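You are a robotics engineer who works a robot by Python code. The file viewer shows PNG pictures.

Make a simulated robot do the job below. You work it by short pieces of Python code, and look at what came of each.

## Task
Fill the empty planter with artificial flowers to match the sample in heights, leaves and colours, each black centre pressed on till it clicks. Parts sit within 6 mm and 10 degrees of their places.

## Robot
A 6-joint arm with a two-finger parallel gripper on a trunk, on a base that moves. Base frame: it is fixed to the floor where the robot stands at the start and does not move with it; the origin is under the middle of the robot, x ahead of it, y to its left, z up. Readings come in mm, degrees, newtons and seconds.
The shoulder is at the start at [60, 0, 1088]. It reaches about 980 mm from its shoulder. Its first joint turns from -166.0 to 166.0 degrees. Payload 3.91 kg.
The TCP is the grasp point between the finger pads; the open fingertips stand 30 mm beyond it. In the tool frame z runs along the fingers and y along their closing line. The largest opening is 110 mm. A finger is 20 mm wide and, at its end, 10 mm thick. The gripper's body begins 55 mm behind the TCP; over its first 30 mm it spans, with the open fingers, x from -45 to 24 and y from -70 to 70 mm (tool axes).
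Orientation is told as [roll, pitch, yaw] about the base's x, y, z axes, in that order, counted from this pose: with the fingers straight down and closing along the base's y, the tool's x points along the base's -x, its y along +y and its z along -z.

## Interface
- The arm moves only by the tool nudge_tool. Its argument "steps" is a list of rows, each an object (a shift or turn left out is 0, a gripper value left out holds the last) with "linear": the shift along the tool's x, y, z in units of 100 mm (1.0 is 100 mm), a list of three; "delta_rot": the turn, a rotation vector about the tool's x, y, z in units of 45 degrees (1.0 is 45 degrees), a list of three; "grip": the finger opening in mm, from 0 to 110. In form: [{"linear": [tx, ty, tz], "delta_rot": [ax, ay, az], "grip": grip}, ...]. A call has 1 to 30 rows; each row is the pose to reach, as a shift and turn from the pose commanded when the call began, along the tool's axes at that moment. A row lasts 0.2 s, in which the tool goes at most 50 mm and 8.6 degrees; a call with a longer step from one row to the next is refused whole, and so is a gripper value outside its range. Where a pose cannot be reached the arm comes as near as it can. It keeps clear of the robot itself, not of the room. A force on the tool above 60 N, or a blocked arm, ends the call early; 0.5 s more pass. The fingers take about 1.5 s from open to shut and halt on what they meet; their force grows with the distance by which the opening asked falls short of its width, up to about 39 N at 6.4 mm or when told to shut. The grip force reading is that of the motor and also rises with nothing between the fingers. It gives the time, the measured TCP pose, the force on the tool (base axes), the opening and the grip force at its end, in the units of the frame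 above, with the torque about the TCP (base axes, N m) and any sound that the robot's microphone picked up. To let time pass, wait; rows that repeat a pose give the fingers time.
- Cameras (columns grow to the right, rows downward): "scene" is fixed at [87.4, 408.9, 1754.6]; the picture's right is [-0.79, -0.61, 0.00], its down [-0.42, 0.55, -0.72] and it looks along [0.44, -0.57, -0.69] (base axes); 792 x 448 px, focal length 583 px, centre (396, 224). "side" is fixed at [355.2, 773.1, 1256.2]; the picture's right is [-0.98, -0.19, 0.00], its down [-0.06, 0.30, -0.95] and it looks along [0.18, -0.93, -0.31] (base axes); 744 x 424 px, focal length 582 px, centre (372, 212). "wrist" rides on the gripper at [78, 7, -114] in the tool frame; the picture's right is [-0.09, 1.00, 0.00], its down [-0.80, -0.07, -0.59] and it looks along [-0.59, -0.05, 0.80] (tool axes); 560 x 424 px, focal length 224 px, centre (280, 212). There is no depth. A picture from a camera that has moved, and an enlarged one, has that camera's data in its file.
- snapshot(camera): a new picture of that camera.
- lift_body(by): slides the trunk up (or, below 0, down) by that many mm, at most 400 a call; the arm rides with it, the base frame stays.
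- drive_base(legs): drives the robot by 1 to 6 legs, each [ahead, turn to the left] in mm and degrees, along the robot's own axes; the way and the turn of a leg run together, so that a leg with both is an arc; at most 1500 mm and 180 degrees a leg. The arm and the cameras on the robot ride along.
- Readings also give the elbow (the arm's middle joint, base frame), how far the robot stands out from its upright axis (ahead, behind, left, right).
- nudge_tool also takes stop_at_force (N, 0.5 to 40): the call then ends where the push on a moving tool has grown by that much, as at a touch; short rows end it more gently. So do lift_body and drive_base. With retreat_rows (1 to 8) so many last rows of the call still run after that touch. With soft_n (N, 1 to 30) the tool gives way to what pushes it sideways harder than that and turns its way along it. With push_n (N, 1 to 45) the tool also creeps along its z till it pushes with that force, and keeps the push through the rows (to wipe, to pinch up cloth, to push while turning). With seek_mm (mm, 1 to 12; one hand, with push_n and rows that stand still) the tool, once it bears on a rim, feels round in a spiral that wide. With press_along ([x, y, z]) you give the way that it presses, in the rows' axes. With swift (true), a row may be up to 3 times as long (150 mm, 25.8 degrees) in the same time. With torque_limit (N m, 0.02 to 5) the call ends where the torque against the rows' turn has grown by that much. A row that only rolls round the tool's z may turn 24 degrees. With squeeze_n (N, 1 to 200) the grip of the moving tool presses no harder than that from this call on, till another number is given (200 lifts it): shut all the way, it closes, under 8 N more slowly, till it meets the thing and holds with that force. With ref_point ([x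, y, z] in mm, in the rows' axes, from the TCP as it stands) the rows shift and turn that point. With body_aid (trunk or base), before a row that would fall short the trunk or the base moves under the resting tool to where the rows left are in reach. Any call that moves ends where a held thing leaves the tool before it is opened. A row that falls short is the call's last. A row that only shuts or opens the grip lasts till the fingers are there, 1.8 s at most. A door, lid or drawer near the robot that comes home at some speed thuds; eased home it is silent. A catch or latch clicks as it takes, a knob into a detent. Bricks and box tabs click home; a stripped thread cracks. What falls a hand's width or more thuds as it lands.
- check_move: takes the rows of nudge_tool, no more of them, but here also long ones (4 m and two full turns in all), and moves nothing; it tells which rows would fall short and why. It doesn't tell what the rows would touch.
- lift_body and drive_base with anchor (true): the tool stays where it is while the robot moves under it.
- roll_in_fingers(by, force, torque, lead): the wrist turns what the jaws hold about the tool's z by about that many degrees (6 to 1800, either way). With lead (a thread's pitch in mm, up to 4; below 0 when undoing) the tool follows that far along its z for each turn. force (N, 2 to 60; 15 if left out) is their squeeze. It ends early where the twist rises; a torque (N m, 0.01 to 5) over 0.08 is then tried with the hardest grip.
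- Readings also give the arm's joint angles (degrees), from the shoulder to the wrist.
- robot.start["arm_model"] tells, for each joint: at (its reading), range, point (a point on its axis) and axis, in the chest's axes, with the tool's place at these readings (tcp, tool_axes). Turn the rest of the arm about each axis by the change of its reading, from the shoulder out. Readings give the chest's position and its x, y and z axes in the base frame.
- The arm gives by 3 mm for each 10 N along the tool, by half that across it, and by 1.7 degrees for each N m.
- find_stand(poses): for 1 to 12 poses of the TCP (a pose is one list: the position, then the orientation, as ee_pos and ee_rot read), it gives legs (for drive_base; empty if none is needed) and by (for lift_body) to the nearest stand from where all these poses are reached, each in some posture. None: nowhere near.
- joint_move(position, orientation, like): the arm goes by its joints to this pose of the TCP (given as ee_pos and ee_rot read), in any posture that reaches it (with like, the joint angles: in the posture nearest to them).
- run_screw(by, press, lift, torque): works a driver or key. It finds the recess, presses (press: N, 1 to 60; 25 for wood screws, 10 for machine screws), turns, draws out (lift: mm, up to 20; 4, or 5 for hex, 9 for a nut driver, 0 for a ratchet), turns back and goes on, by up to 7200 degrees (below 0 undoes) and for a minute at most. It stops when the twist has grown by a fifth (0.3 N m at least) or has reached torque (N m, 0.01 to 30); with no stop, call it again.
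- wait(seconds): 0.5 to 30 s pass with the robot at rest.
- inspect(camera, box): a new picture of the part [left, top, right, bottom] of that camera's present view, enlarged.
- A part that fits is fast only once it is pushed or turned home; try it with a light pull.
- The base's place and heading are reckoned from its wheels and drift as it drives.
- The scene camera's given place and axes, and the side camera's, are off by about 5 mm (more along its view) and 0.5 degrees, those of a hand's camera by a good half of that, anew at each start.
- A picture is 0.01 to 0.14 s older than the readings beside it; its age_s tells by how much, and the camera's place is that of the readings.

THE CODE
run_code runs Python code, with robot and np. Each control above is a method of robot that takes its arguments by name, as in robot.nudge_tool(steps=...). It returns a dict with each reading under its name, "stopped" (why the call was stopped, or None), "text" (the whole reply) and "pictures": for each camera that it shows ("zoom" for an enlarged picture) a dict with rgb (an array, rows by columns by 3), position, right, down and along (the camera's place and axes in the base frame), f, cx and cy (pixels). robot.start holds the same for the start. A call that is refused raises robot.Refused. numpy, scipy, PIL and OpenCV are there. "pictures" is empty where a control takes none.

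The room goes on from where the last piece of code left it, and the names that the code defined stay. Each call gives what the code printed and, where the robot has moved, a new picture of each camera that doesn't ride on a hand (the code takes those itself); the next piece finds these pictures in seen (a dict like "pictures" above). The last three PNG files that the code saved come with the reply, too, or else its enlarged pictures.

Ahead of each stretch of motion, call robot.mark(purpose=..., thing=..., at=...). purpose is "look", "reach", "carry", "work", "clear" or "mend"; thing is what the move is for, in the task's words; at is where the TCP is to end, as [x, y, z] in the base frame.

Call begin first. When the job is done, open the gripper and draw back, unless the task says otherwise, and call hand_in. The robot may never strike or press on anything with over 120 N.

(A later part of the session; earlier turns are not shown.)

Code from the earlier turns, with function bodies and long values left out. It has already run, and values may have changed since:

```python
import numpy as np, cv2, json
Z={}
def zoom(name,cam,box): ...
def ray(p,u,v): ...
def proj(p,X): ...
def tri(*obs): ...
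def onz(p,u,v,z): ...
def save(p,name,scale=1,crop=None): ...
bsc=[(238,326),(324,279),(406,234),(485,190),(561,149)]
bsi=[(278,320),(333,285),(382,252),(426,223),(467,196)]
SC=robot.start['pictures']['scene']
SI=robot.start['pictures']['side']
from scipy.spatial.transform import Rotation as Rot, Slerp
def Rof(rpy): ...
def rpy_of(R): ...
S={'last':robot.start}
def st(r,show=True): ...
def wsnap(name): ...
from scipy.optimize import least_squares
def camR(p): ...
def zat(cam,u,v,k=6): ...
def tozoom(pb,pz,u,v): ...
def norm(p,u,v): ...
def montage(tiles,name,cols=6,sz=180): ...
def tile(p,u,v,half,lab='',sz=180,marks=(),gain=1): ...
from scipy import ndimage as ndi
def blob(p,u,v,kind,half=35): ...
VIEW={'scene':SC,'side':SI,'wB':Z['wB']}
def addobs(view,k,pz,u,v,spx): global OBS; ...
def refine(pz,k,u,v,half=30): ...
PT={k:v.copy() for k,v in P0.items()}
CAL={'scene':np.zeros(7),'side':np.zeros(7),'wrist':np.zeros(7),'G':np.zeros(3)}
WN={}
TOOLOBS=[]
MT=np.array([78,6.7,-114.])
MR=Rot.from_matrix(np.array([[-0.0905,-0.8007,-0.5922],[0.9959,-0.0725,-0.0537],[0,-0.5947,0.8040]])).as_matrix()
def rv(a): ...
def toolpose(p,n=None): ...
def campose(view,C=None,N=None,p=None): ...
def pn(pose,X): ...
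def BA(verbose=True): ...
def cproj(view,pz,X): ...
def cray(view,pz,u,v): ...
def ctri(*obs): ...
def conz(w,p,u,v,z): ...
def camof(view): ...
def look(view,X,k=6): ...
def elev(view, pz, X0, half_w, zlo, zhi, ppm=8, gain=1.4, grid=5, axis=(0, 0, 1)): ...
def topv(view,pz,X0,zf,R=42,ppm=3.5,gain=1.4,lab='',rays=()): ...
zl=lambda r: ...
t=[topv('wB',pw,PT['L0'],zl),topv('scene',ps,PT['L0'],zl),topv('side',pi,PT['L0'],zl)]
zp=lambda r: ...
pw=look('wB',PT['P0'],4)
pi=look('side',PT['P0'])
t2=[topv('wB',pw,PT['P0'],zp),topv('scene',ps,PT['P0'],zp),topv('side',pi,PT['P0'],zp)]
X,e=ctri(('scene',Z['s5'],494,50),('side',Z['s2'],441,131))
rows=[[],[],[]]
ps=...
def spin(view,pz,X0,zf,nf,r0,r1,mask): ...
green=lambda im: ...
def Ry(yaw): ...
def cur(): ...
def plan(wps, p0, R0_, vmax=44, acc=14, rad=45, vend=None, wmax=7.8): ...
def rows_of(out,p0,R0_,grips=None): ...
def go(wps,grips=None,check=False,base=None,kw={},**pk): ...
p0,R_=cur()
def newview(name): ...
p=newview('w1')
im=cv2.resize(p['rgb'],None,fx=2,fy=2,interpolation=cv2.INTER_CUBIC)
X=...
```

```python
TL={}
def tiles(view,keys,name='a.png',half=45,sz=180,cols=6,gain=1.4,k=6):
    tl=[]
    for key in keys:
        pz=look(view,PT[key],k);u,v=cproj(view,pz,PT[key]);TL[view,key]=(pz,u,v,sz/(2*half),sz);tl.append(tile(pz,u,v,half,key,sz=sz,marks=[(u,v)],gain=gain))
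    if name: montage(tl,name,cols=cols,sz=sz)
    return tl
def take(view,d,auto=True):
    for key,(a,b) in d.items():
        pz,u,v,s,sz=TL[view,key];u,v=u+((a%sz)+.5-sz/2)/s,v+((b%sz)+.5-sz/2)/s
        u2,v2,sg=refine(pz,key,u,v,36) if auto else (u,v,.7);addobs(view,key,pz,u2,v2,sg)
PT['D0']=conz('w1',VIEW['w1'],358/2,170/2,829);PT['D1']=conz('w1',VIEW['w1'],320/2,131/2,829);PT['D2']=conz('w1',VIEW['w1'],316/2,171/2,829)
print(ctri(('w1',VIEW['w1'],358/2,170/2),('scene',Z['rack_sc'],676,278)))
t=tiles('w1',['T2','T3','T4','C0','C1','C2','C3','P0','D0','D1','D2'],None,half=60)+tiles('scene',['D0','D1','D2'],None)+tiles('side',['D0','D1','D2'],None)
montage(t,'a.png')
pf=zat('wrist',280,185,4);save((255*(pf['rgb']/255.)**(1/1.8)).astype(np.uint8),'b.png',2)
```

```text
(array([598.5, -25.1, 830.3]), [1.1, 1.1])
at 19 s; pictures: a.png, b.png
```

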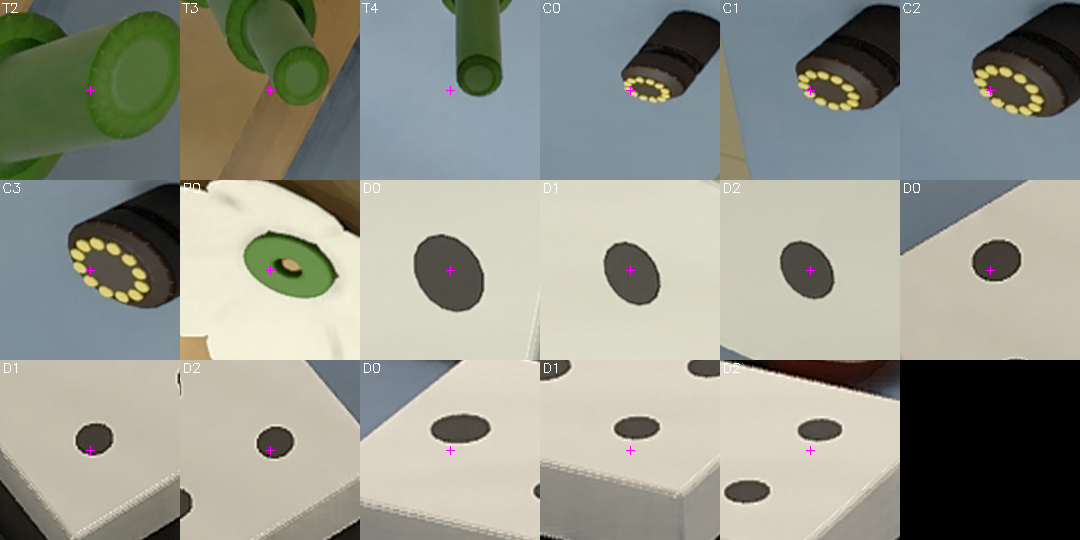

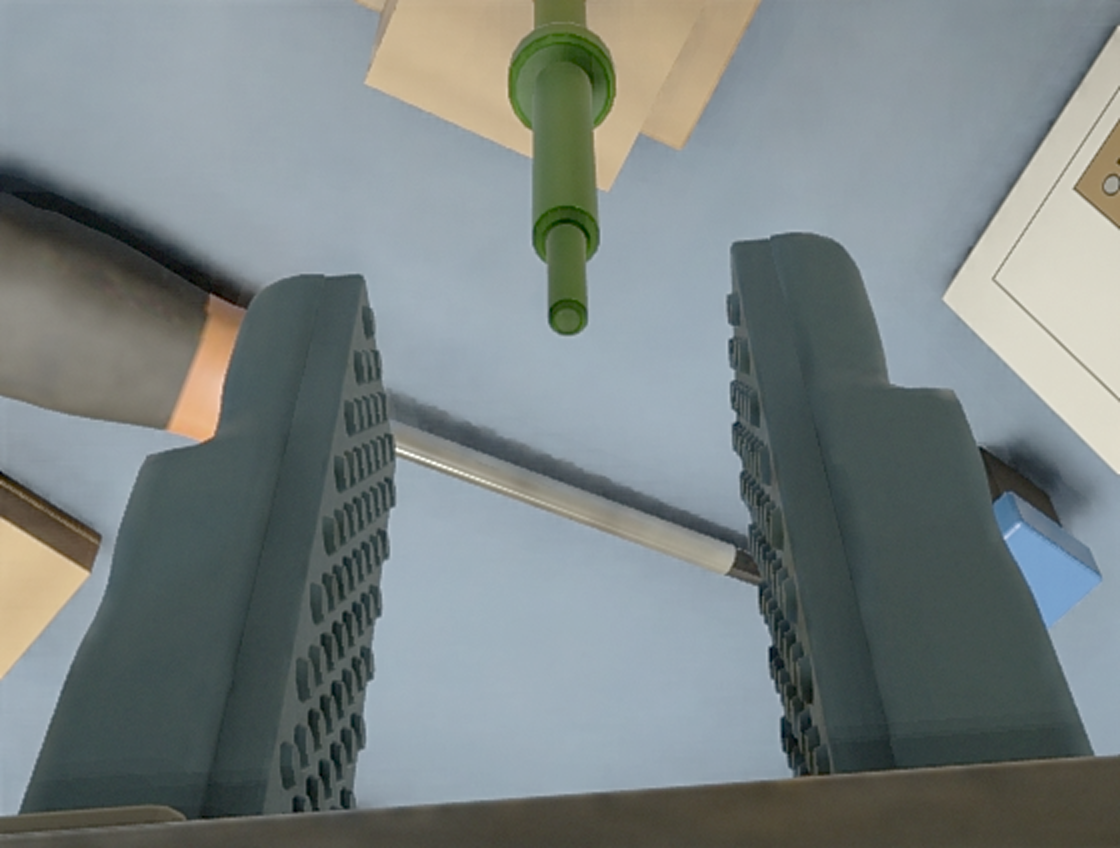

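```python
take('w1',dict(T2=(141,74),T3=(302,77),T4=(479,76),C0=(646,90),C1=(829,90),C2=(1008,90),C3=(110,270),P0=(289,264),D0=(448.5,272.5),D1=(632,273),D2=(806.5,269.5)))
take('scene',dict(D0=(996.5,260),D1=(94,439),D2=(275,442)));take('side',dict(D0=(460.5,428.5),D1=(636.5,427.5),D2=(819.5,429.5)))
TOOLOBS[:]=[(np.array([10,-15.8,30.]),norm(pf,363/2,275/2),.5/165),(np.array([10,15.8,30.]),norm(pf,732/2,242/2),.5/165)]
BA()
def wt(Xt): c=CAL['wrist'];return pn((MT+c[:3],MR@rv(c[3:6]),1+c[6]/100),Xt)
for Xt,xn,s in TOOLOBS: print((wt(Xt)-xn)*165)
for k in sorted(PT):print(k,PT[k],end='; ')
t,R=toolpose(VIEW['w1'],WN['w1']);print('\nT4 in tool',R.T@(PT['T4']-t),t)
```

```text
cost 13.7 93
scene [1.87, 1.21, -3.79, -0.05, -0.24, -0.29, -0.08]
side [-2.3, -1.22, 0.66, 0.02, 0.32, -0.24, -0.24]
wrist [-2.72, -0.15, 0.09, 0.01, 0.13, 0.29, 0.04]
G [-3.71, -1.18, -0.23]
w1 [-0.01, 0.08, 0.14, -0.0, -0.05, -0.1]
wB [0.01, -0.08, -0.15, 0.0, 0.03, 0.08]
[]
[0.2 0. ]
[-0.2  0.1]
C0 [ 346.3 -474.6  814.5]; C1 [ 368.1 -289.8  814.5]; C2 [ 395.6 -216.1  814.5]; C3 [ 436.5 -137.8  814.5]; C4 [567.7  94.  814.5]; D0 [599.6 -26.6 830.3]; D1 [582.7 -12.4 830.3]; D2 [577.8 -30.8 830.3]; H0 [ 672.  -531.9  858.9]; H1 [ 615.6 -577.3  858.9]; H2 [ 635.9 -646.8  858.9]; H3 [ 579.5 -692.2  859. ]; H4 [ 599.7 -761.7  858.9]; L0 [ 548.3 -289.9  818.8]; L1 [ 528.9 -367.6  818.9]; L2 [ 509.5 -445.4  818.9]; L3 [ 490.2 -523.5  818.8]; L4 [ 470.9 -601.3  818.8]; P0 [ 470.3 -270.2  814.1]; P1 [ 450.9 -348.   814.2]; P2 [ 431.5 -426.   814.1]; P3 [ 412.2 -503.9  814.1]; P4 [ 392.8 -581.7  814.1]; P5 [ 373.6 -659.6  814.2]; S0 [ 836.9 -453.1 1018.5]; S1 [ 785.2 -504.   973.4]; S2 [ 812.4 -571.9 1063.4]; S3 [ 760.2 -621.8  973.3]; S4 [ 785.6 -683.8 1019.2]; T0 [ 754.4  138.4 1033.1]; T1 [745.6  90.5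 988. ]; T2 [733.   42.1 988.1]; T3 [724.5  -2.4 942.9]; T4 [711.8 -50.8 943. ]; 
T4 in tool [-2.   0.9 42.6] [710.3 -49.1 985.6]
at 19 s; pictures: none, as the robot has not moved
```

```python
addobs('scene','S4',Z['s5'],494,50,1.0);BA(False)
def here(view): return toolpose(VIEW[view],WN.get(view))
def go(wps,grips=None,check=False,base=None,kw={},tail=(),**pk):
    p0,R0_=base or cur();out=plan(wps,p0,R0_,**pk);rows=rows_of(out,p0,R0_,grips)
    for g in tail:
        r=dict(rows[-1]);r.pop('grip',None)
        if g is not None: r['grip']=float(g)
        rows.append(r)
    if check: print(len(rows),'rows',robot.check_move(steps=rows[:30])['text']);return
    assert len(rows)<=30,len(rows)
    return st(robot.nudge_tool(steps=rows,**kw))
go([([711.7,-50.4,965],Ry(-74)),([711.7,-50.3,918],Ry(-74))],base=here('w1'),vmax=25,acc=8,tail=[0],kw=dict(squeeze_n=28))
p=newview('w2');pf=zat('wrist',280,185,3);save((255*(pf['rgb']/255.)**(1/1.6)).astype(np.uint8),'a.png',1.5);save(look('side',PT['T4']-[0,0,45],5),'b.png')
```

```text
{'stopped': None, 'clock': 21.4, 'ee_pos': [712.3, -50.6, 919.2], 'ee_rot': [0.0, 0.3, -73.9], 'force': [-0.2, 0.1, 1.0], 'torque': [-0.03, 0.01, -0.02], 'opening': 6.2, 'grip_force': 32.4, 'joint angles': [-33.7, 56.9, 0.0, 79.2, 0.2, 43.9, 89.4]}
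  + joints allow a turn about the tool's z of [80.0, -260.0]
w2 tool [711.93, -50.29, 918.0] [-0.13, 0.23, -73.74] 0.031
at 21 s; pictures: scene, side, a.png, b.png
```

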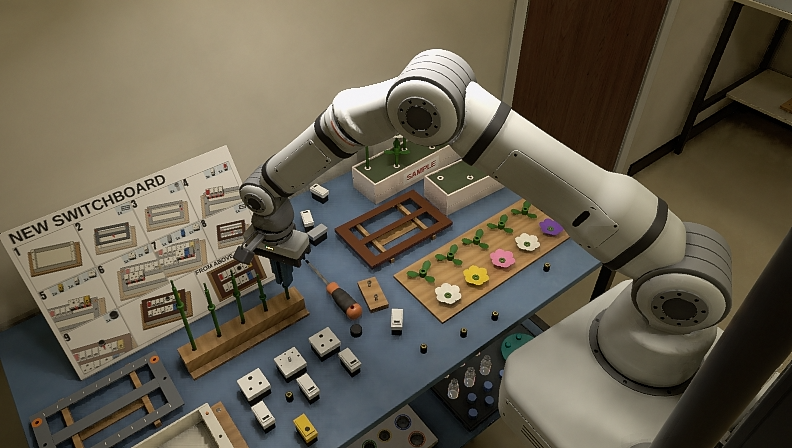

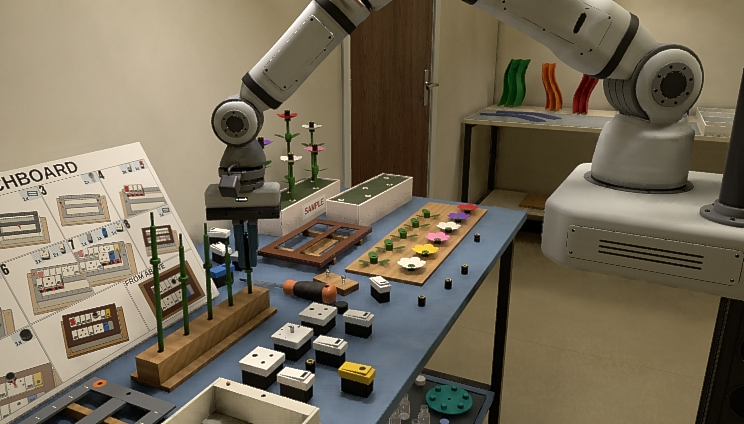

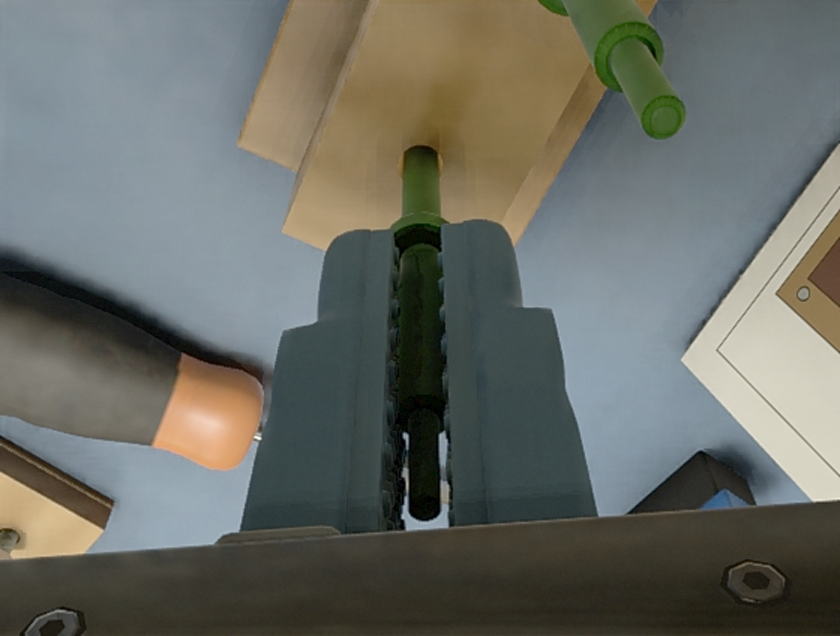

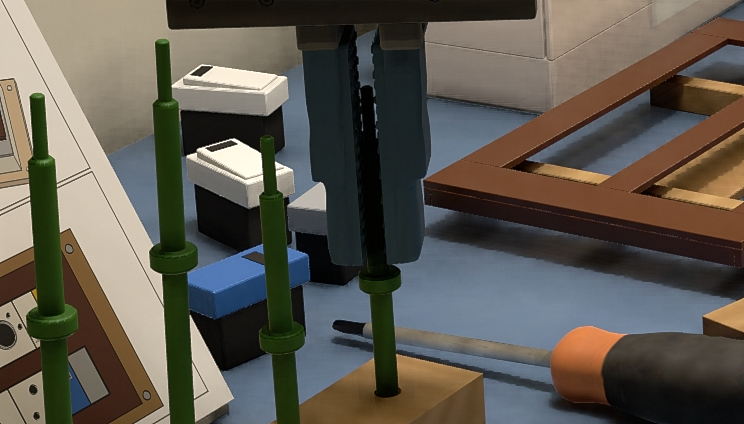

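```python
h=PT['H3']
robot.mark(purpose='carry',thing='short stem',at=[h[0],h[1],940])
go([([711.7,-50.3,975],Ry(-74),1),([711.7,-50.3,1035],None,50),([h[0],h[1],1035],Ry(-20),40),([h[0],h[1],992],Ry(-20))],base=here('w2'),vmax=46,acc=12)
p=newview('w3')
def overlay(view,name='a.png'):
    p=VIEW[view];im=cv2.resize(p['rgb'],None,fx=2,fy=2,interpolation=cv2.INTER_CUBIC)
    for k,X in PT.items():
        u,v=cproj(view,p,X)*2
        if (X-p['position'])@p['along']>0 and 0<u<1120 and 0<v<848: cv2.drawMarker(im,(int(u),int(v)),(255,0,255),cv2.MARKER_CROSS,9,1);cv2.putText(im,k,(int(u)+4,int(v)-4),0,.4,(255,255,0),1)
    save(im,name)
overlay('w3');Z['si']=look('side',h+[0,0,50]);Z['sc']=look('scene',h+[0,0,50]);save(Z['si'],'b.png');save(Z['sc'],'c.png')
```

```text
{'stopped': None, 'clock': 26.4, 'ee_pos': [576.7, -692.7, 993.0], 'ee_rot': [-0.1, -0.2, -20.2], 'force': [0.1, 0.2, -0.4], 'torque': [0.03, 0.02, -0.04], 'opening': 6.2, 'grip_force': 32.3, 'joint angles': [26.4, 53.9, 0.0, 71.6, 0.1, 54.2, -24.3]}
  + joints allow a turn about the tool's z of [190.0, -140.0]
w3 tool [576.49, -691.64, 993.08] [-0.02, -0.28, -20.04] 0.023
at 26 s; pictures: scene, side, a.png, b.png, c.png
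```

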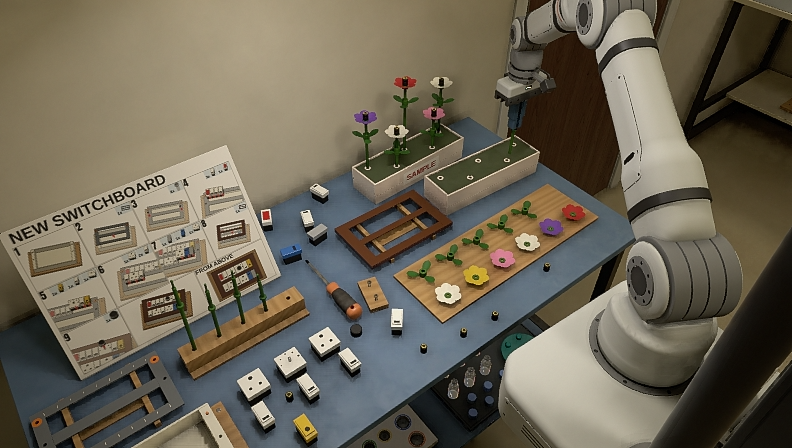

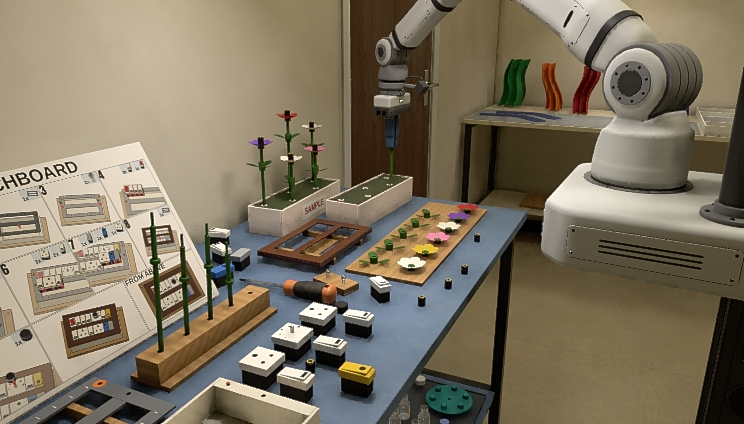

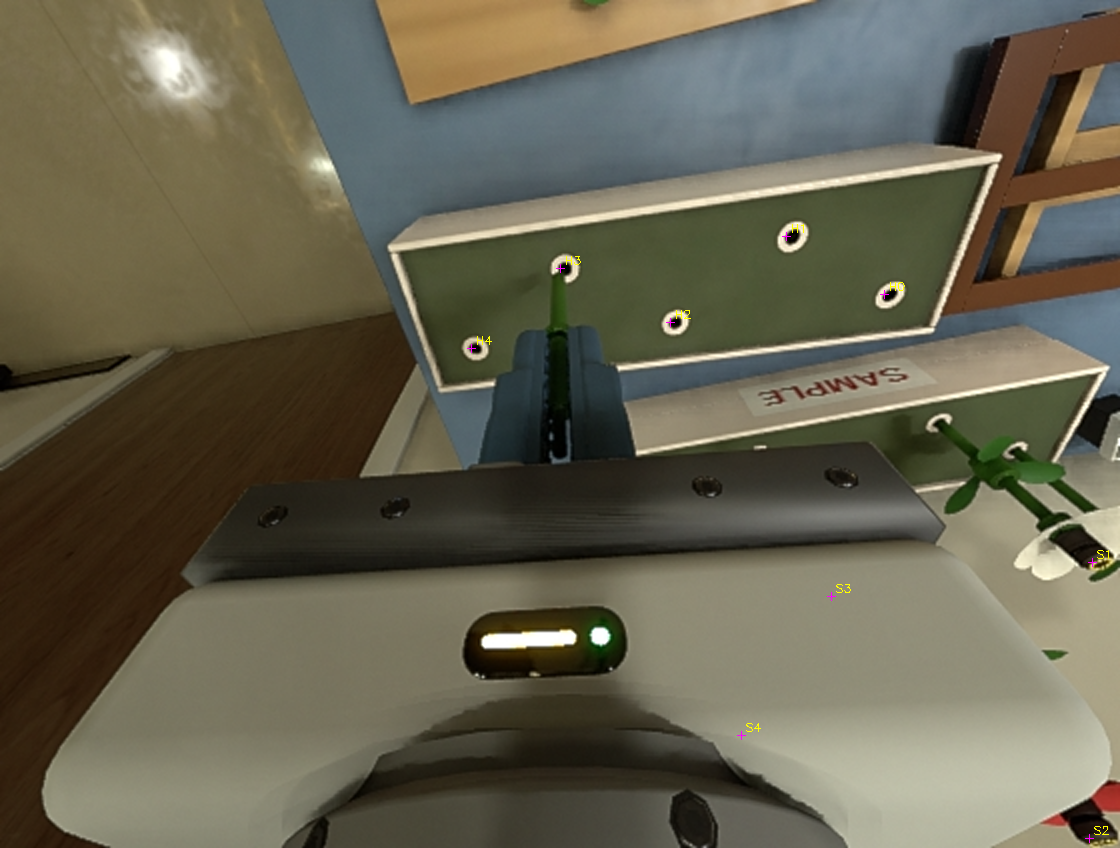

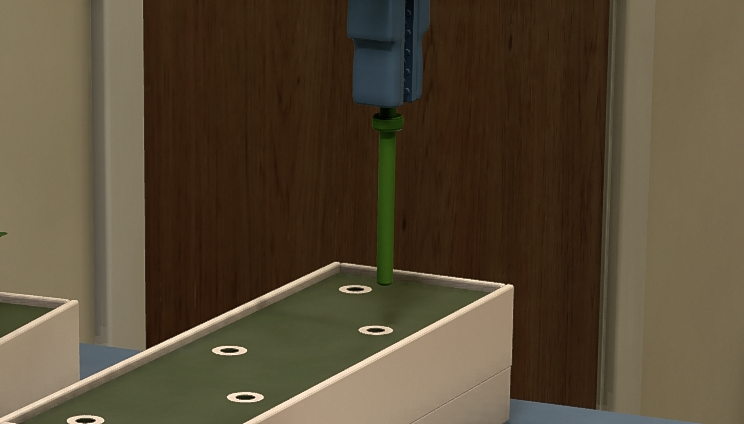

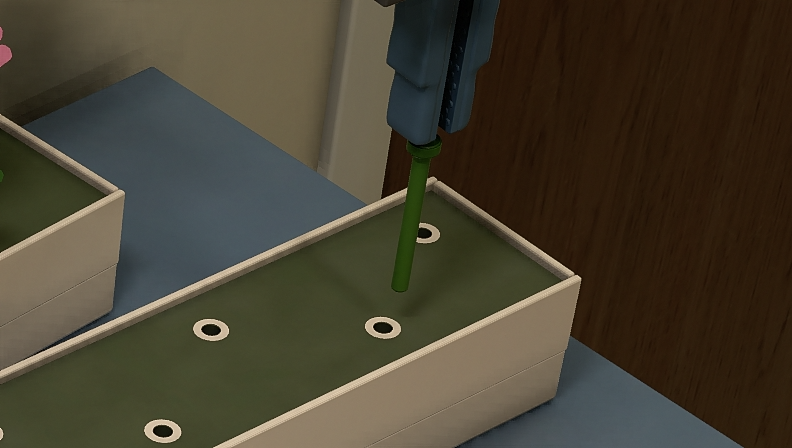

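```python
def autoH(view,keys,k=6):
    for key in keys:
        pz=look(view,PT[key],k);u,v=cproj(view,pz,PT[key]);t=campose(view,p=pz)[0];rpx=7.5*pz['f']/((PT[key]-t)@pz['along'])
        im=pz['rgb'].astype(float);half=rpx*2.4
        # ring = bright pixels near the guess; fit its outer edge
        yy,xx=np.mgrid[:im.shape[0],:im.shape[1]];near=np.hypot(xx-u,yy-v)<half
        s=im[...,0];th=(np.percentile(s[near],97)+np.median(s[near]))/2
        lab,n=ndi.label((s>th)&near);best=None
        for l in range(1,n+1):
            m=lab==l
            if m.sum()<60: continue
            d=np.hypot(xx[m].mean()-u,yy[m].mean()-v)
            if best is None or d<best[0]: best=(d,m)
        if best is None: print(key,'none');continue
        c=max(cv2.findContours(best[1].astype(np.uint8),cv2.RETR_EXTERNAL,cv2.CHAIN_APPROX_NONE)[0],key=len)[:,0].astype(float)
        hull=cv2.convexHull(c.astype(np.float32));keep=np.array([abs(cv2.pointPolygonTest(hull,(float(a),float(b)),True))<1.2 for a,b in c]);c=c[keep]
        e=cv2.fitEllipse(c.astype(np.float32));print(key,np.round(np.array(e[0])+.5-[u,v],1),np.round(e[1],1),round(2*rpx,1),end=' | ')
        addobs(view,key,pz,e[0][0]+.5,e[0][1]+.5,.5)
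    print()
autoH('w3',['H0','H1','H2','H3','H4']);BA()
def cyl_pts(view,pz,A,d,r,ts,win=3.,feat=None):
    # mid points of a rod's two edges at stations A+t*d
    c=campose(view,p=pz)[0];out=[];im=cv2.GaussianBlur(pz['rgb'].astype(np.float32),(0,0),.8)
    for t in ts:
        X=A+t*d;e=np.cross(X-c,d);e/=np.linalg.norm(e);xs=np.arange(-r-win-1,r+win+1.01,.05)
        prof=0
        for dt in np.linspace(-1,1,7):
            uv=(cproj(view,pz,X+dt*d+xs[:,None]*e)-.5).astype(np.float32)
            prof=prof+cv2.remap(im,uv[None,:,0],uv[None,:,1],cv2.INTER_LINEAR)[0]/7
        if uv.min()<1 or uv[:,0].max()>im.shape[1]-2 or uv[:,1].max()>im.shape[0]-2: continue
        g=np.linalg.norm(ndi.gaussian_filter1d(prof,3,axis=0,order=1),axis=1);best=(-1,)
        for w in np.arange(2*r-.5,2*r+.51,.05):
            n=int(round(w/.05));sc=np.sqrt(g[:-n]*g[n:]);i=int(np.argmax(sc))
            if sc[i]>best[0]: best=(sc[i],xs[i]+n*.025,w)
        out.append((view,t,best[1],best[2],best[0],X+best[1]*e,e))
    return out
def fit_axis(obs,A,d,sig={}):
    # returns point at t=0 and direction
    def res(x):
        return np.array([((A+np.r_[x[:2],0]+o[1]*(d+np.r_[x[2:],0]/100))-o[5])@o[6]/sig.get(o[0],.15) for o in obs]+list(x[2:]/5))
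    s=least_squares(res,np.zeros(4),loss='cauchy');r=res(s.x)[:len(obs)]
    for v in sorted({o[0] for o in obs}): print(v,np.round([ri*sig.get(v,.15) for ri,o in zip(r,obs) if o[0]==v],2).tolist(),'w',round(np.median([o[3] for o in obs if o[0]==v]),2))
    dd=d+np.r_[s.x[2:],0]/100;return A+np.r_[s.x[:2],0],dd/np.linalg.norm(dd)
X,e=ctri(('side',Z['si'],385,284),('scene',Z['sc'],400,287));print('bottom',X,e)
t,R=here('w3');print(t,rpy_of(R),'bottom in tool',R.T@(X-t))
Z['w']=look('w3',X+[0,0,30],6)
up=np.array([0,0,1.]);A,d=X,up
for it in range(2):
    ob=cyl_pts('side',Z['si'],A,d,3.5,np.arange(4,62,6))+cyl_pts('scene',Z['sc'],A,d,3.5,np.arange(4,58,6))+cyl_pts('w3',Z['w'],A,d,3.5,np.arange(6,50,5))
    A,d=fit_axis(ob,A,d)
print(A,d*57.3,'in tool',R.T@(A-t),R.T@d*57.3,'hole',PT['H3']);save(Z['w'],'a.png',1.5)
```

```text
H0 [17.5  1. ] [61.9 96.9] 79.5 | H1 [18.3  0.1] [ 74.8 101.6] 85.9 | H2 [14.9  1. ] [67.2 80.2] 76.6 | H3 [15.3 -0.1] [81.8 82.7] 82.5 | H4 [12.3  0.8] [64.3 75.4] 73.9 | 
cost 16.6 99
scene [1.8, 1.78, -2.84, -0.02, -0.28, -0.26, -0.03]
side [-2.34, -1.49, 1.35, 0.05, 0.3, -0.19, -0.2]
wrist [-2.61, -0.25, -0.16, 0.01, 0.17, 0.25, 0.01]
G [-3.68, -2.33, -0.2]
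w1 [-0.23, -0.03, 0.48, -0.0, -0.04, -0.1]
w3 [-0.09, -0.27, -0.21, -0.04, 0.02, 0.01]
wB [0.33, 0.3, -0.24, 0.04, -0.01, 0.08]
[('w1', 'P0', [-1.0, 2.7])]
bottom [ 576.9 -693.6  880.9] [0.18, 0.18]
[ 576.4 -691.9  992.9] [ -0.1  -0.3 -20. ] bottom in tool [ -0.5  -1.3 112. ]
scene [0.01, -0.06, -0.02, -0.0, -0.19, -0.17, -0.13, -0.02, 0.02] w 7.0
side [-0.03, 0.06, -0.02, 0.07, 0.12, 0.06, -0.02, 0.05, 0.09, -0.09] w 7.3
w3 [-0.01, -0.0, 0.02, 0.02, -0.0, 0.05, 0.02, -0.0, -0.0] w 7.05
scene [-0.01, -0.04, -0.01, 0.02, -0.23, -0.13, -0.1, 0.03, 0.01] w 6.95
side [-0.02, 0.03, -0.01, 0.06, 0.12, 0.07, -0.05, 0.03, 0.08, -0.07] w 7.3
w3 [0.03, -0.02, -0.02, 0.04, -0.01, 0.04, 0.01, -0.01, 0.01] w 6.95
[ 576.7 -692.4  880.9] [-0.2  0.1 57.3] in tool [  0.1  -0.2 112. ] [ -0.   -0.1 -57.3] hole [ 579.9 -689.8  860.7]
at 26 s; pictures: a.png
```

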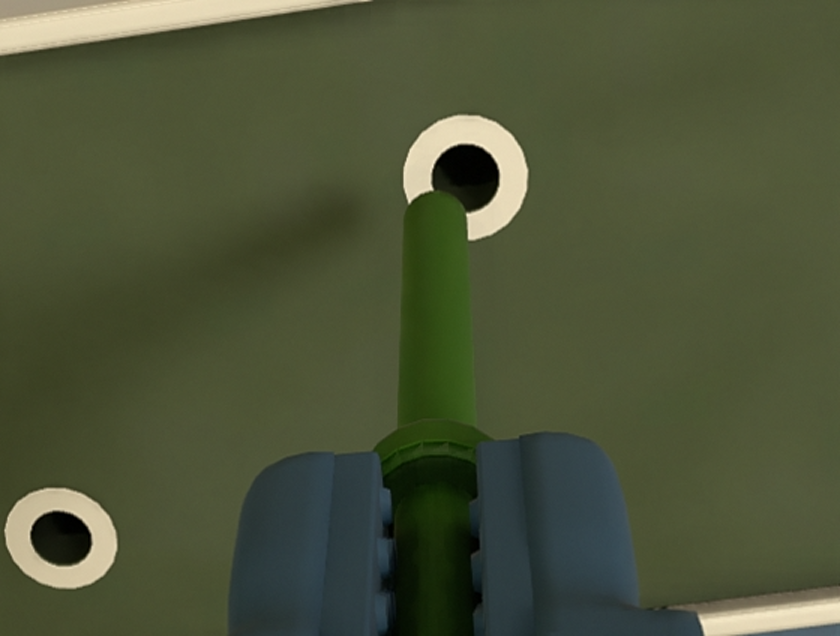

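```python
h=PT['H3'];t,R=here('w3');dl=np.r_[(h-A)[:2],0]
go([(t+dl+[0,0,-8],Ry(-20)),(t+dl+[0,0,-17],Ry(-20))],base=(t,R),vmax=10,acc=4)
def stem_check(name,hk,zb,length,others=('H0','H1','H2','H3','H4'),show=True):
    newview(name);h=PT[hk];WN[name]=np.zeros(6)
    if others: autoH(name,others);BA(False);h=PT[hk]
    t,R=here(name);A=t+R@np.array([0,0,zb]);d=-R[:,2]
    si=look('side',A+[0,0,length/2]);sc=look('scene',A+[0,0,length/2]);w=look(name,A+[0,0,length/3],6)
    for it in range(2):
        ob=cyl_pts('side',si,A,d,3.5,np.linspace(4,length,10))+cyl_pts('scene',sc,A,d,3.5,np.linspace(4,length-6,10))+cyl_pts(name,w,A,d,3.5,np.linspace(6,length-14,10))
        A,d=fit_axis(ob,A,d) if it else quiet(fit_axis,ob,A,d)
    print('bottom',np.round(A,2).tolist(),'lean',np.round(d*57.3,2).tolist(),'in tool',R.T@(A-t),R.T@d*57.3,'hole-bottom',np.round(h-A,2).tolist(),'tool',t,rpy_of(R))
    save(w,'a.png',1.2);save(si,'b.png');save(sc,'c.png');return A,d
import io,contextlib
def quiet(f,*a,**k):
    with contextlib.redirect_stdout(io.StringIO()): return f(*a,**k)
A,d=stem_check('w4','H3',112,62,('H0','H1','H2','H4'))
```

```text
{'stopped': None, 'clock': 27.8, 'ee_pos': [580.2, -688.5, 977.0], 'ee_rot': [0.2, 0.2, -20.1], 'force': [-0.9, -0.6, -0.1], 'torque': [0.01, 0.0, -0.01], 'opening': 6.2, 'grip_force': 32.2, 'joint angles': [26.0, 55.7, 0.0, 70.9, 0.2, 53.6, -23.9]}
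  + joints allow a turn about the tool's z of [190.0, -150.0]
w4 tool [580.59, -689.33, 974.45] [0.32, 0.23, -20.01] 0.038
H0 [ 0.5 -3. ] [ 64.7 102.9] 85.1 | H1 [ 1.4 -2.7] [ 79.  108.2] 92.5 | H2 [ 2.5 -3.6] [70.7 84.6] 82.0 | H4 [ 5.3 -4.3] [67.3 80.1] 79.1 | 
scene [0.01, 0.08, 0.0, -0.03, 0.02, 0.04, -0.01, -0.14, -0.09, -0.09] w 6.95
side [-0.12, -0.03, 0.05, -0.05, 0.05, 0.12, 0.14, -0.06, -0.01, 0.07] w 7.3
w4 [-0.03, -0.01, 0.01, 0.03, -0.0, -0.01, -0.01, 0.01, 0.05, 0.02] w 6.95
bottom [579.81, -688.98, 863.24] lean [0.04, -0.42, 57.3] in tool [  0.4  -0.2 112. ] [  0.   -0.1 -57.3] hole-bottom [-0.07, -0.43, -2.56] tool [ 580.5 -689.6  975.2] [  0.3   0.2 -20. ]
at 28 s; pictures: scene, side, a.png, b.png, c.png
```

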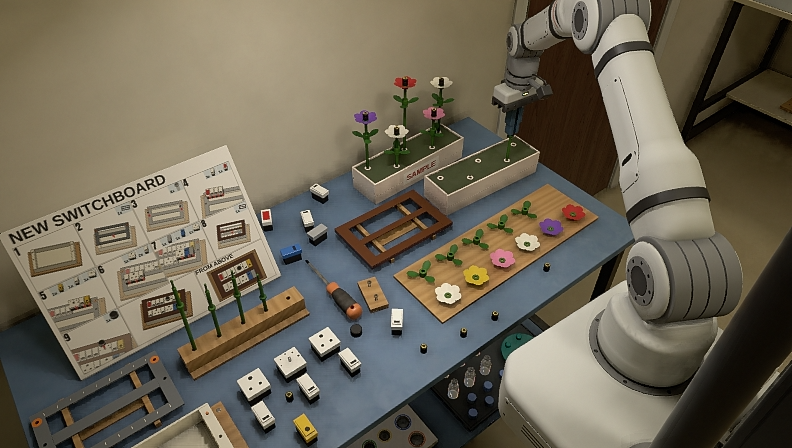

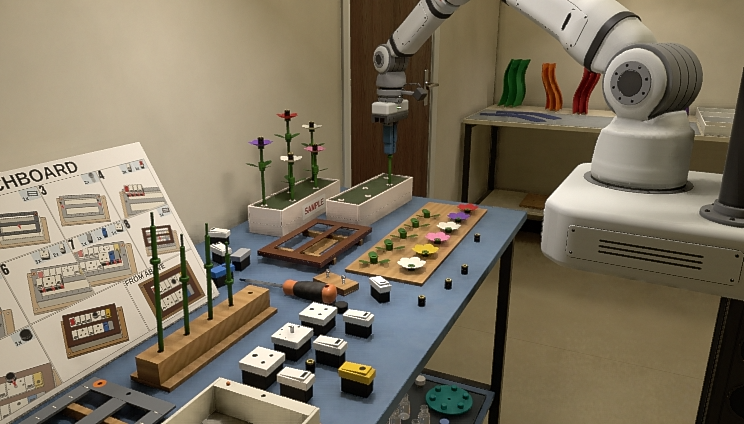

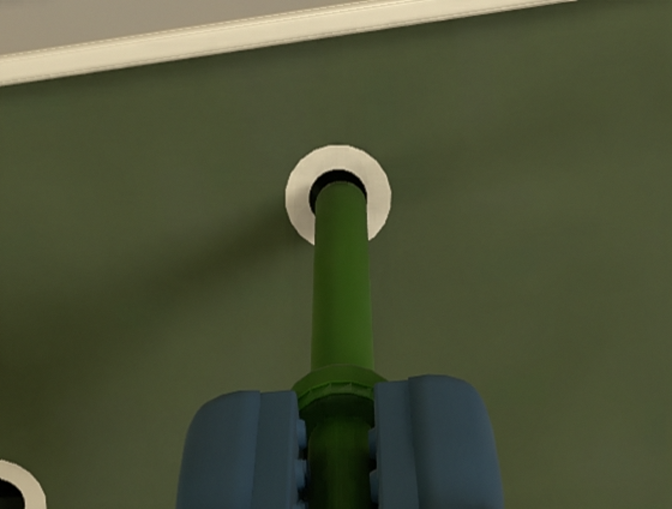

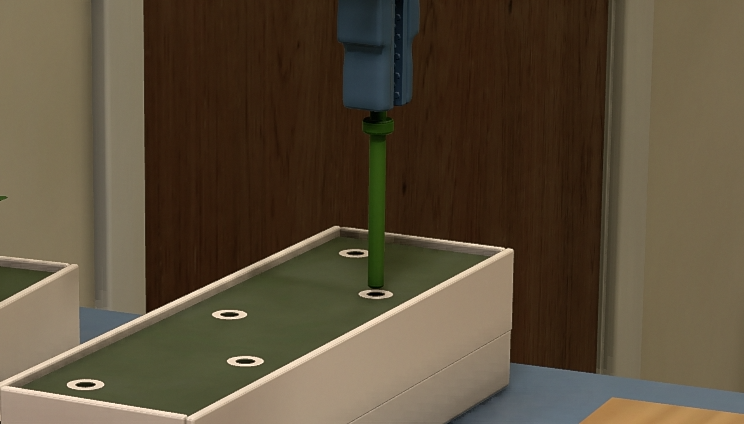

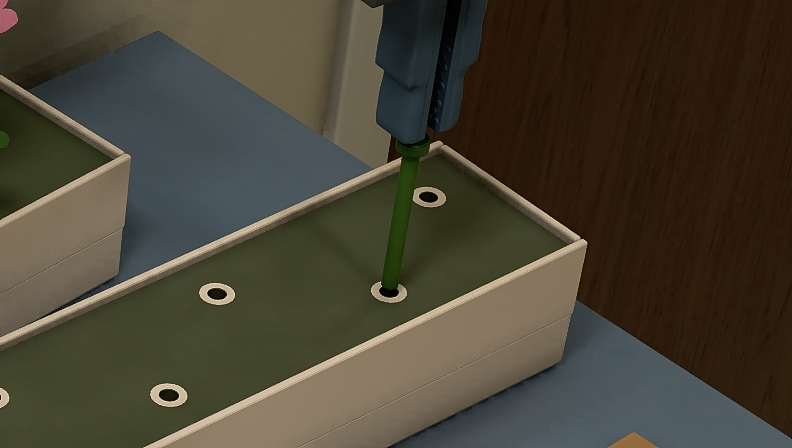

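```python
robot.mark(purpose='work',thing='short stem',at=[h[0],h[1],940])
t,R=here('w4');Rn=rv([-.2,-.1,0])@R
go([(t+[-.1,0,-2],Rn,1),(t+[-.1,0,-38],Rn)],base=(t,R),vmax=4.5,acc=3,kw=dict(stop_at_force=9))
print(S['last']['text'])
si=look('side',h+[0,0,60]);save(elev('side',si,h,20,-10,120,ppm=6)[0],'a.png')
```

```text
{'stopped': None, 'clock': 30.0, 'ee_pos': [578.6, -689.2, 940.8], 'ee_rot': [-0.2, -0.3, -20.0], 'force': [0.8, 0.1, 4.8], 'torque': [-0.07, -0.02, 0.0], 'opening': 6.2, 'grip_force': 31.8, 'joint angles': [25.9, 58.6, 0.0, 71.3, -0.2, 49.8, -23.6]}
  + joints allow a turn about the tool's z of [190.0, -150.0]
clock: 30.0
ee_pos: [578.6, -689.2, 940.8]
ee_rot: [-0.2, -0.3, -20.0]
force: [0.8, 0.1, 4.8]
torque: [-0.07, -0.02, 0.0]
opening: 6.2
grip_force: 31.8
joint angles: [25.9, 58.6, 0.0, 71.3, -0.2, 49.8, -23.6]
elbow: [357.8, -475.7, 1356.1]
joints allow a turn about the tool's z of: [190.0, -150.0]
trunk travel left (down, up): [-603.0, 7.0]
robot x, y, heading: [38.8, -206.0, -18.0]
stands out: [719.0, 260.0, 263.0, 350.0]
chest position: [39.6, -206.3, 1178.0]
chest axes: [[0.9514, -0.3081, 0.0002], [0.3081, 0.9514, -0.0001], [-0.0001, 0.0001, 1.0]]
at 30 s; pictures: scene, side, a.png
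```

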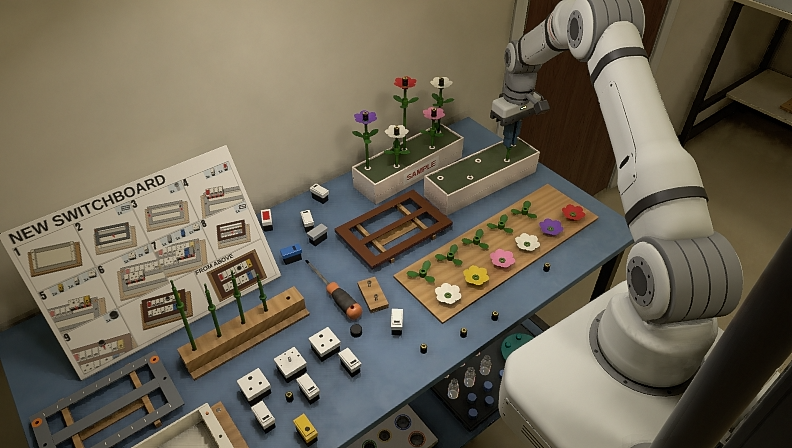

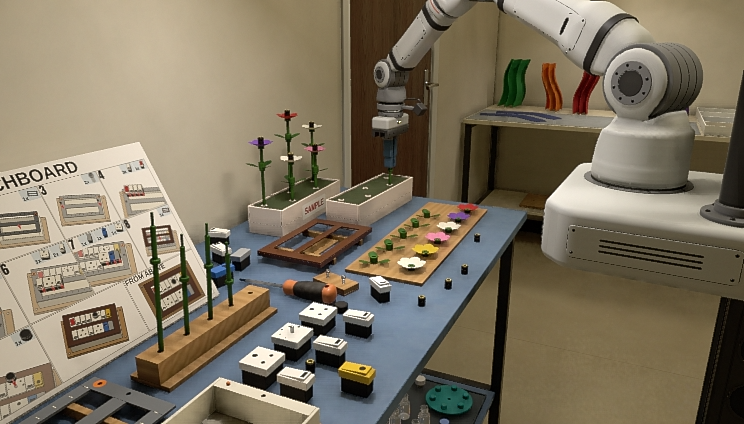

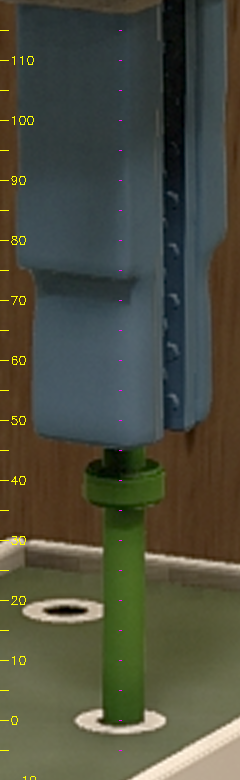

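```python
def outline(view,pz,X0,zf,mask,nf,ph,R=42):
    ppm=8;n=int(2*R*ppm);g=(np.arange(n)+.5)/ppm-R;xx,yy=np.meshgrid(g,g);acc=0
    for j in range(nf):
        a=np.radians(ph+360/nf*j)
        for sg in(1,-1):
            x=xx*np.cos(a)-sg*yy*np.sin(a);y=xx*np.sin(a)+sg*yy*np.cos(a)
            uv=(cproj(view,pz,np.array(X0)+np.stack([x,y,zf(np.hypot(x,y))],-1))-.5).astype(np.float32)
            acc=acc+mask(cv2.remap(pz['rgb'],uv[...,0],uv[...,1],cv2.INTER_LINEAR).astype(float))/(2.*nf)
    m=(acc>.5).astype(np.uint8);c=max(cv2.findContours(m,cv2.RETR_EXTERNAL,cv2.CHAIN_APPROX_NONE)[0],key=len)[:,0];c=(c+.5)/ppm-R
    c=ndi.gaussian_filter1d(c,4,axis=0,mode='wrap');tg=np.gradient(c,axis=0);nr=np.stack([tg[:,1],-tg[:,0]],1);nr/=np.linalg.norm(nr,axis=1)[:,None]
    return c[::8],nr[::8]
ps=look('scene',PT['L0']);zl=lambda r:-11.5+np.clip(r-8,0,None)*0.27
LO,LN=outline('scene',ps,PT['L0'],zl,green,3,46);k_=np.hypot(*LO.T)>14;LO,LN=LO[k_],LN[k_]
ps=look('scene',PT['P1']);yel=lambda im:(im[...,2]<.45*im[...,1])&(im[...,0]>150)&(im[...,1]>.72*im[...,0])
print('petal spin',spin('scene',ps,PT['P1'],zp,6,23,29,yel))
PO,PN=outline('scene',ps,PT['P1'],zp,yel,6,16)
def shape_score(view,pz,G,X0,O,N,zf,ang,dz=0,ds=0,Rt=None):
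    a=np.radians(ang);M=np.array([[np.cos(a),-np.sin(a)],[np.sin(a),np.cos(a)]]);out=[]
    for s in(-.5,.5):
        q=(O+s*N)@M.T;r=np.hypot(*q.T);P=np.c_[q,zf(r)+dz+ds*(r-8)]
        if Rt is not None: P=P@Rt.T
        uv=(cproj(view,pz,X0+P)-.5).astype(np.float32);out.append(cv2.remap(G,uv[None,:,0],uv[None,:,1],cv2.INTER_LINEAR)[0])
    return np.minimum(np.linalg.norm(out[0]-out[1],axis=1),40).mean()
def fitspin(views,X0,kind,dzs=(-1,-.5,0,.5,1),dss=(-.03,0,.03)):
    O,N,zf,per=(LO,LN,zl,120) if kind=='L' else (PO,PN,zp,60)
    Gs=[cv2.GaussianBlur(p['rgb'].astype(np.float32),(0,0),.7) for v,p in views]
    f=lambda a,dz,ds:sum(shape_score(v,p,G,np.array(X0),O,N,zf,a,dz,ds) for (v,p),G in zip(views,Gs))/len(views)
    a0=max((f(a,dz,0),a) for a in np.arange(0,per,2.) for dz in dzs[::2])[1]
    b=max((f(a,dz,ds),a,dz,ds) for a in a0+np.arange(-4,4.1,.5) for dz in dzs for ds in dss)
    return [round(float(x),2) for x in b]
print('L2',fitspin([(v,look(v,PT['L2'])) for v in('scene','side')],PT['L2'],'L'))
for k in(0,2,3,4,5): X=PT['P%d'%k];print('P',k,fitspin([(v,look(v,X)) for v in('scene','side')],X,'P'))
for k in range(5):
    X=PT['S%d'%k];vs=[(v,look(v,X-[0,0,40])) for v in('scene','side')]
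    print('S',k,X,'leaf',fitspin(vs,X-[0,0,57.7],'L'),'petal',fitspin(vs,X-[0,0,17.7],'P'))
ang=lambda a,b:np.degrees(np.arctan2(*(PT[a]-PT[b])[1::-1]))
print(ang('S0','S4'),ang('S1','S3'),ang('H0','H4'),ang('H1','H3'))
print(np.round(PO[np.argsort(-PO[:,1])[:12]],1).tolist(),np.hypot(*PO.T).max(),np.hypot(*PO.T).min(),np.hypot(*LO.T).max())
save(np.zeros((8,8,3),np.uint8),'a.png')
```

```text
petal spin (np.float64(16.1), np.float64(0.18))
L2 [32.11, 46.0, 1.0, 0.03]
P 0 [38.07, 16.5, 1.0, -0.03]
P 2 [34.69, 16.0, 1.0, -0.03]
P 3 [35.92, 16.0, 0.0, 0.03]
P 4 [34.06, 16.0, 0.0, 0.03]
P 5 [32.85, 16.0, 0.0, 0.03]
S 0 [ 836.1 -451.2 1019.8] leaf [30.58, 17.5, 1.0, 0.03] petal [28.95, 18.5, 0.0, 0.03]
S 1 [ 784.7 -502.   974.8] leaf [18.28, 68.0, 0.5, 0.03] petal [35.17, 38.0, 0.0, 0.03]
S 2 [ 811.8 -569.6 1064.5] leaf [32.23, 118.0, 1.0, 0.03] petal [30.18, 58.0, 0.0, 0.03]
S 3 [ 759.8 -619.3  974.7] leaf [13.69, 49.5, 1.0, 0.03] petal [30.44, 17.5, 1.0, 0.0]
S 4 [ 786.7 -686.1 1019.7] leaf [27.01, 98.5, 1.0, 0.03] petal [30.15, 37.5, 0.0, 0.03]
78.11692835773587 78.03830134407973 72.55020715142575 72.53006834668886
[[7.1, 25.3], [-6.9, 25.3], [-7.9, 25.3], [8.1, 25.3], [-8.9, 25.2], [9.1, 25.2], [6.1, 25.2], [-5.9, 25.2], [-9.9, 25.1], [10.1, 25.1], [-10.9, 25.1], [11.1, 25.1]] 28.222755951326533 22.522664913728214 35.17827527261139
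at 30 s; pictures: a.png
```

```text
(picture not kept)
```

```python
LEAF_T=[13,63,113,43,93];PET_T=[13,33,53,13,33]
CMD={'p':np.array([579.7,-689.4,938.2]),'R':Ry(-20)}
def blend(t,R,g=.3):
    CMD['p']=CMD['p']+g*(np.array(t)-CMD['p']);CMD['R']=Rot.from_rotvec(g*Rot.from_matrix(R@CMD['R'].T).as_rotvec()).as_matrix()@CMD['R']
def mv(wps,grips=None,head=(),tail=(),kw={},check=False,g=.2,**pk):
    p0,R0_=CMD['p'],CMD['R'];out=plan(wps,p0,R0_,**pk);rows=rows_of(out,p0,R0_,grips)
    rows=[{'grip':float(x)} for x in head]+rows
    for x in tail:
        r=dict(rows[-1]);r.pop('grip',None)
        if x is not None: r['grip']=float(x)
        rows.append(r)
    if check: print(len(rows),'rows',robot.check_move(steps=rows[:30])['text']);return
    assert len(rows)<=30,len(rows)
    r=robot.nudge_tool(steps=rows,**kw);S['last']=r
    print(len(rows),'rows',{k:r.get(k) for k in('stopped','clock','ee_pos','ee_rot','force','torque','opening','grip_force')})
    for k in r:
        if k not in('stopped','text','clock','ee_pos','ee_rot','force','torque','opening','grip_force','joint angles','elbow','trunk travel left (down, up)','robot x, y, heading','stands out','chest position','chest axes','pictures',"joints allow a turn about the tool's z of"): print('  +',k,r[k])
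    t,R=cur()
    if r['stopped']: CMD['p']=t-np.array(r['force'])*[.15,.15,.3];CMD['R']=R
    else:
        CMD['p'],CMD['R']=out[-1][0],out[-1][1];print('  off',np.round(t-CMD['p'],1).tolist())
        if np.linalg.norm(r['force'])<2.5: blend(t,R,g)
    return r
L=PT['L3'];print(L)
robot.mark(purpose='clear',thing='short stem',at=[h[0],h[1],1010])
mv([([h[0],h[1],1000],Ry(-20),1),([h[0],h[1],1030],None,28),([L[0],L[1],950],Ry(-14),50),([L[0],L[1],L[2]+42],Ry(-14))],head=[26],check=True)
robot.mark(purpose='reach',thing='leaves',at=[L[0],L[1],L[2]+23])
mv([([h[0],h[1],1000],Ry(-20),1),([h[0],h[1],1030],None,28),([L[0],L[1],950],Ry(-14),50),([L[0],L[1],L[2]+42],Ry(-14))],head=[26])
newview('w5');overlay('w5');tiles('w5',['L2','L3','L4','P2','P3','P4'],'b.png',half=75)
si=look('side',h+[0,0,60]);sc=look('scene',h+[0,0,60]);save(np.hstack([elev('side',si,h,20,-10,120,ppm=6)[0],elev('scene',sc,h,20,-10,120,ppm=6)[0]]),'c.png')
```

```text
[ 490.7 -521.6  820.6]
15 rows every row is in reach
15 rows {'stopped': None, 'clock': 34.3, 'ee_pos': [490.6, -521.8, 862.3], 'ee_rot': [-0.2, 0.1, -14.4], 'force': [0.4, -0.2, 0.3], 'torque': [0.0, -0.01, 0.03], 'opening': 25.6, 'grip_force': 0.0}
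  off [-0.1, -0.2, -0.3]
w5 tool [491.42, -521.78, 862.82] [-0.14, 0.07, -14.3] 0.031
at 34 s; pictures: scene, side, a.png, b.png, c.png
```

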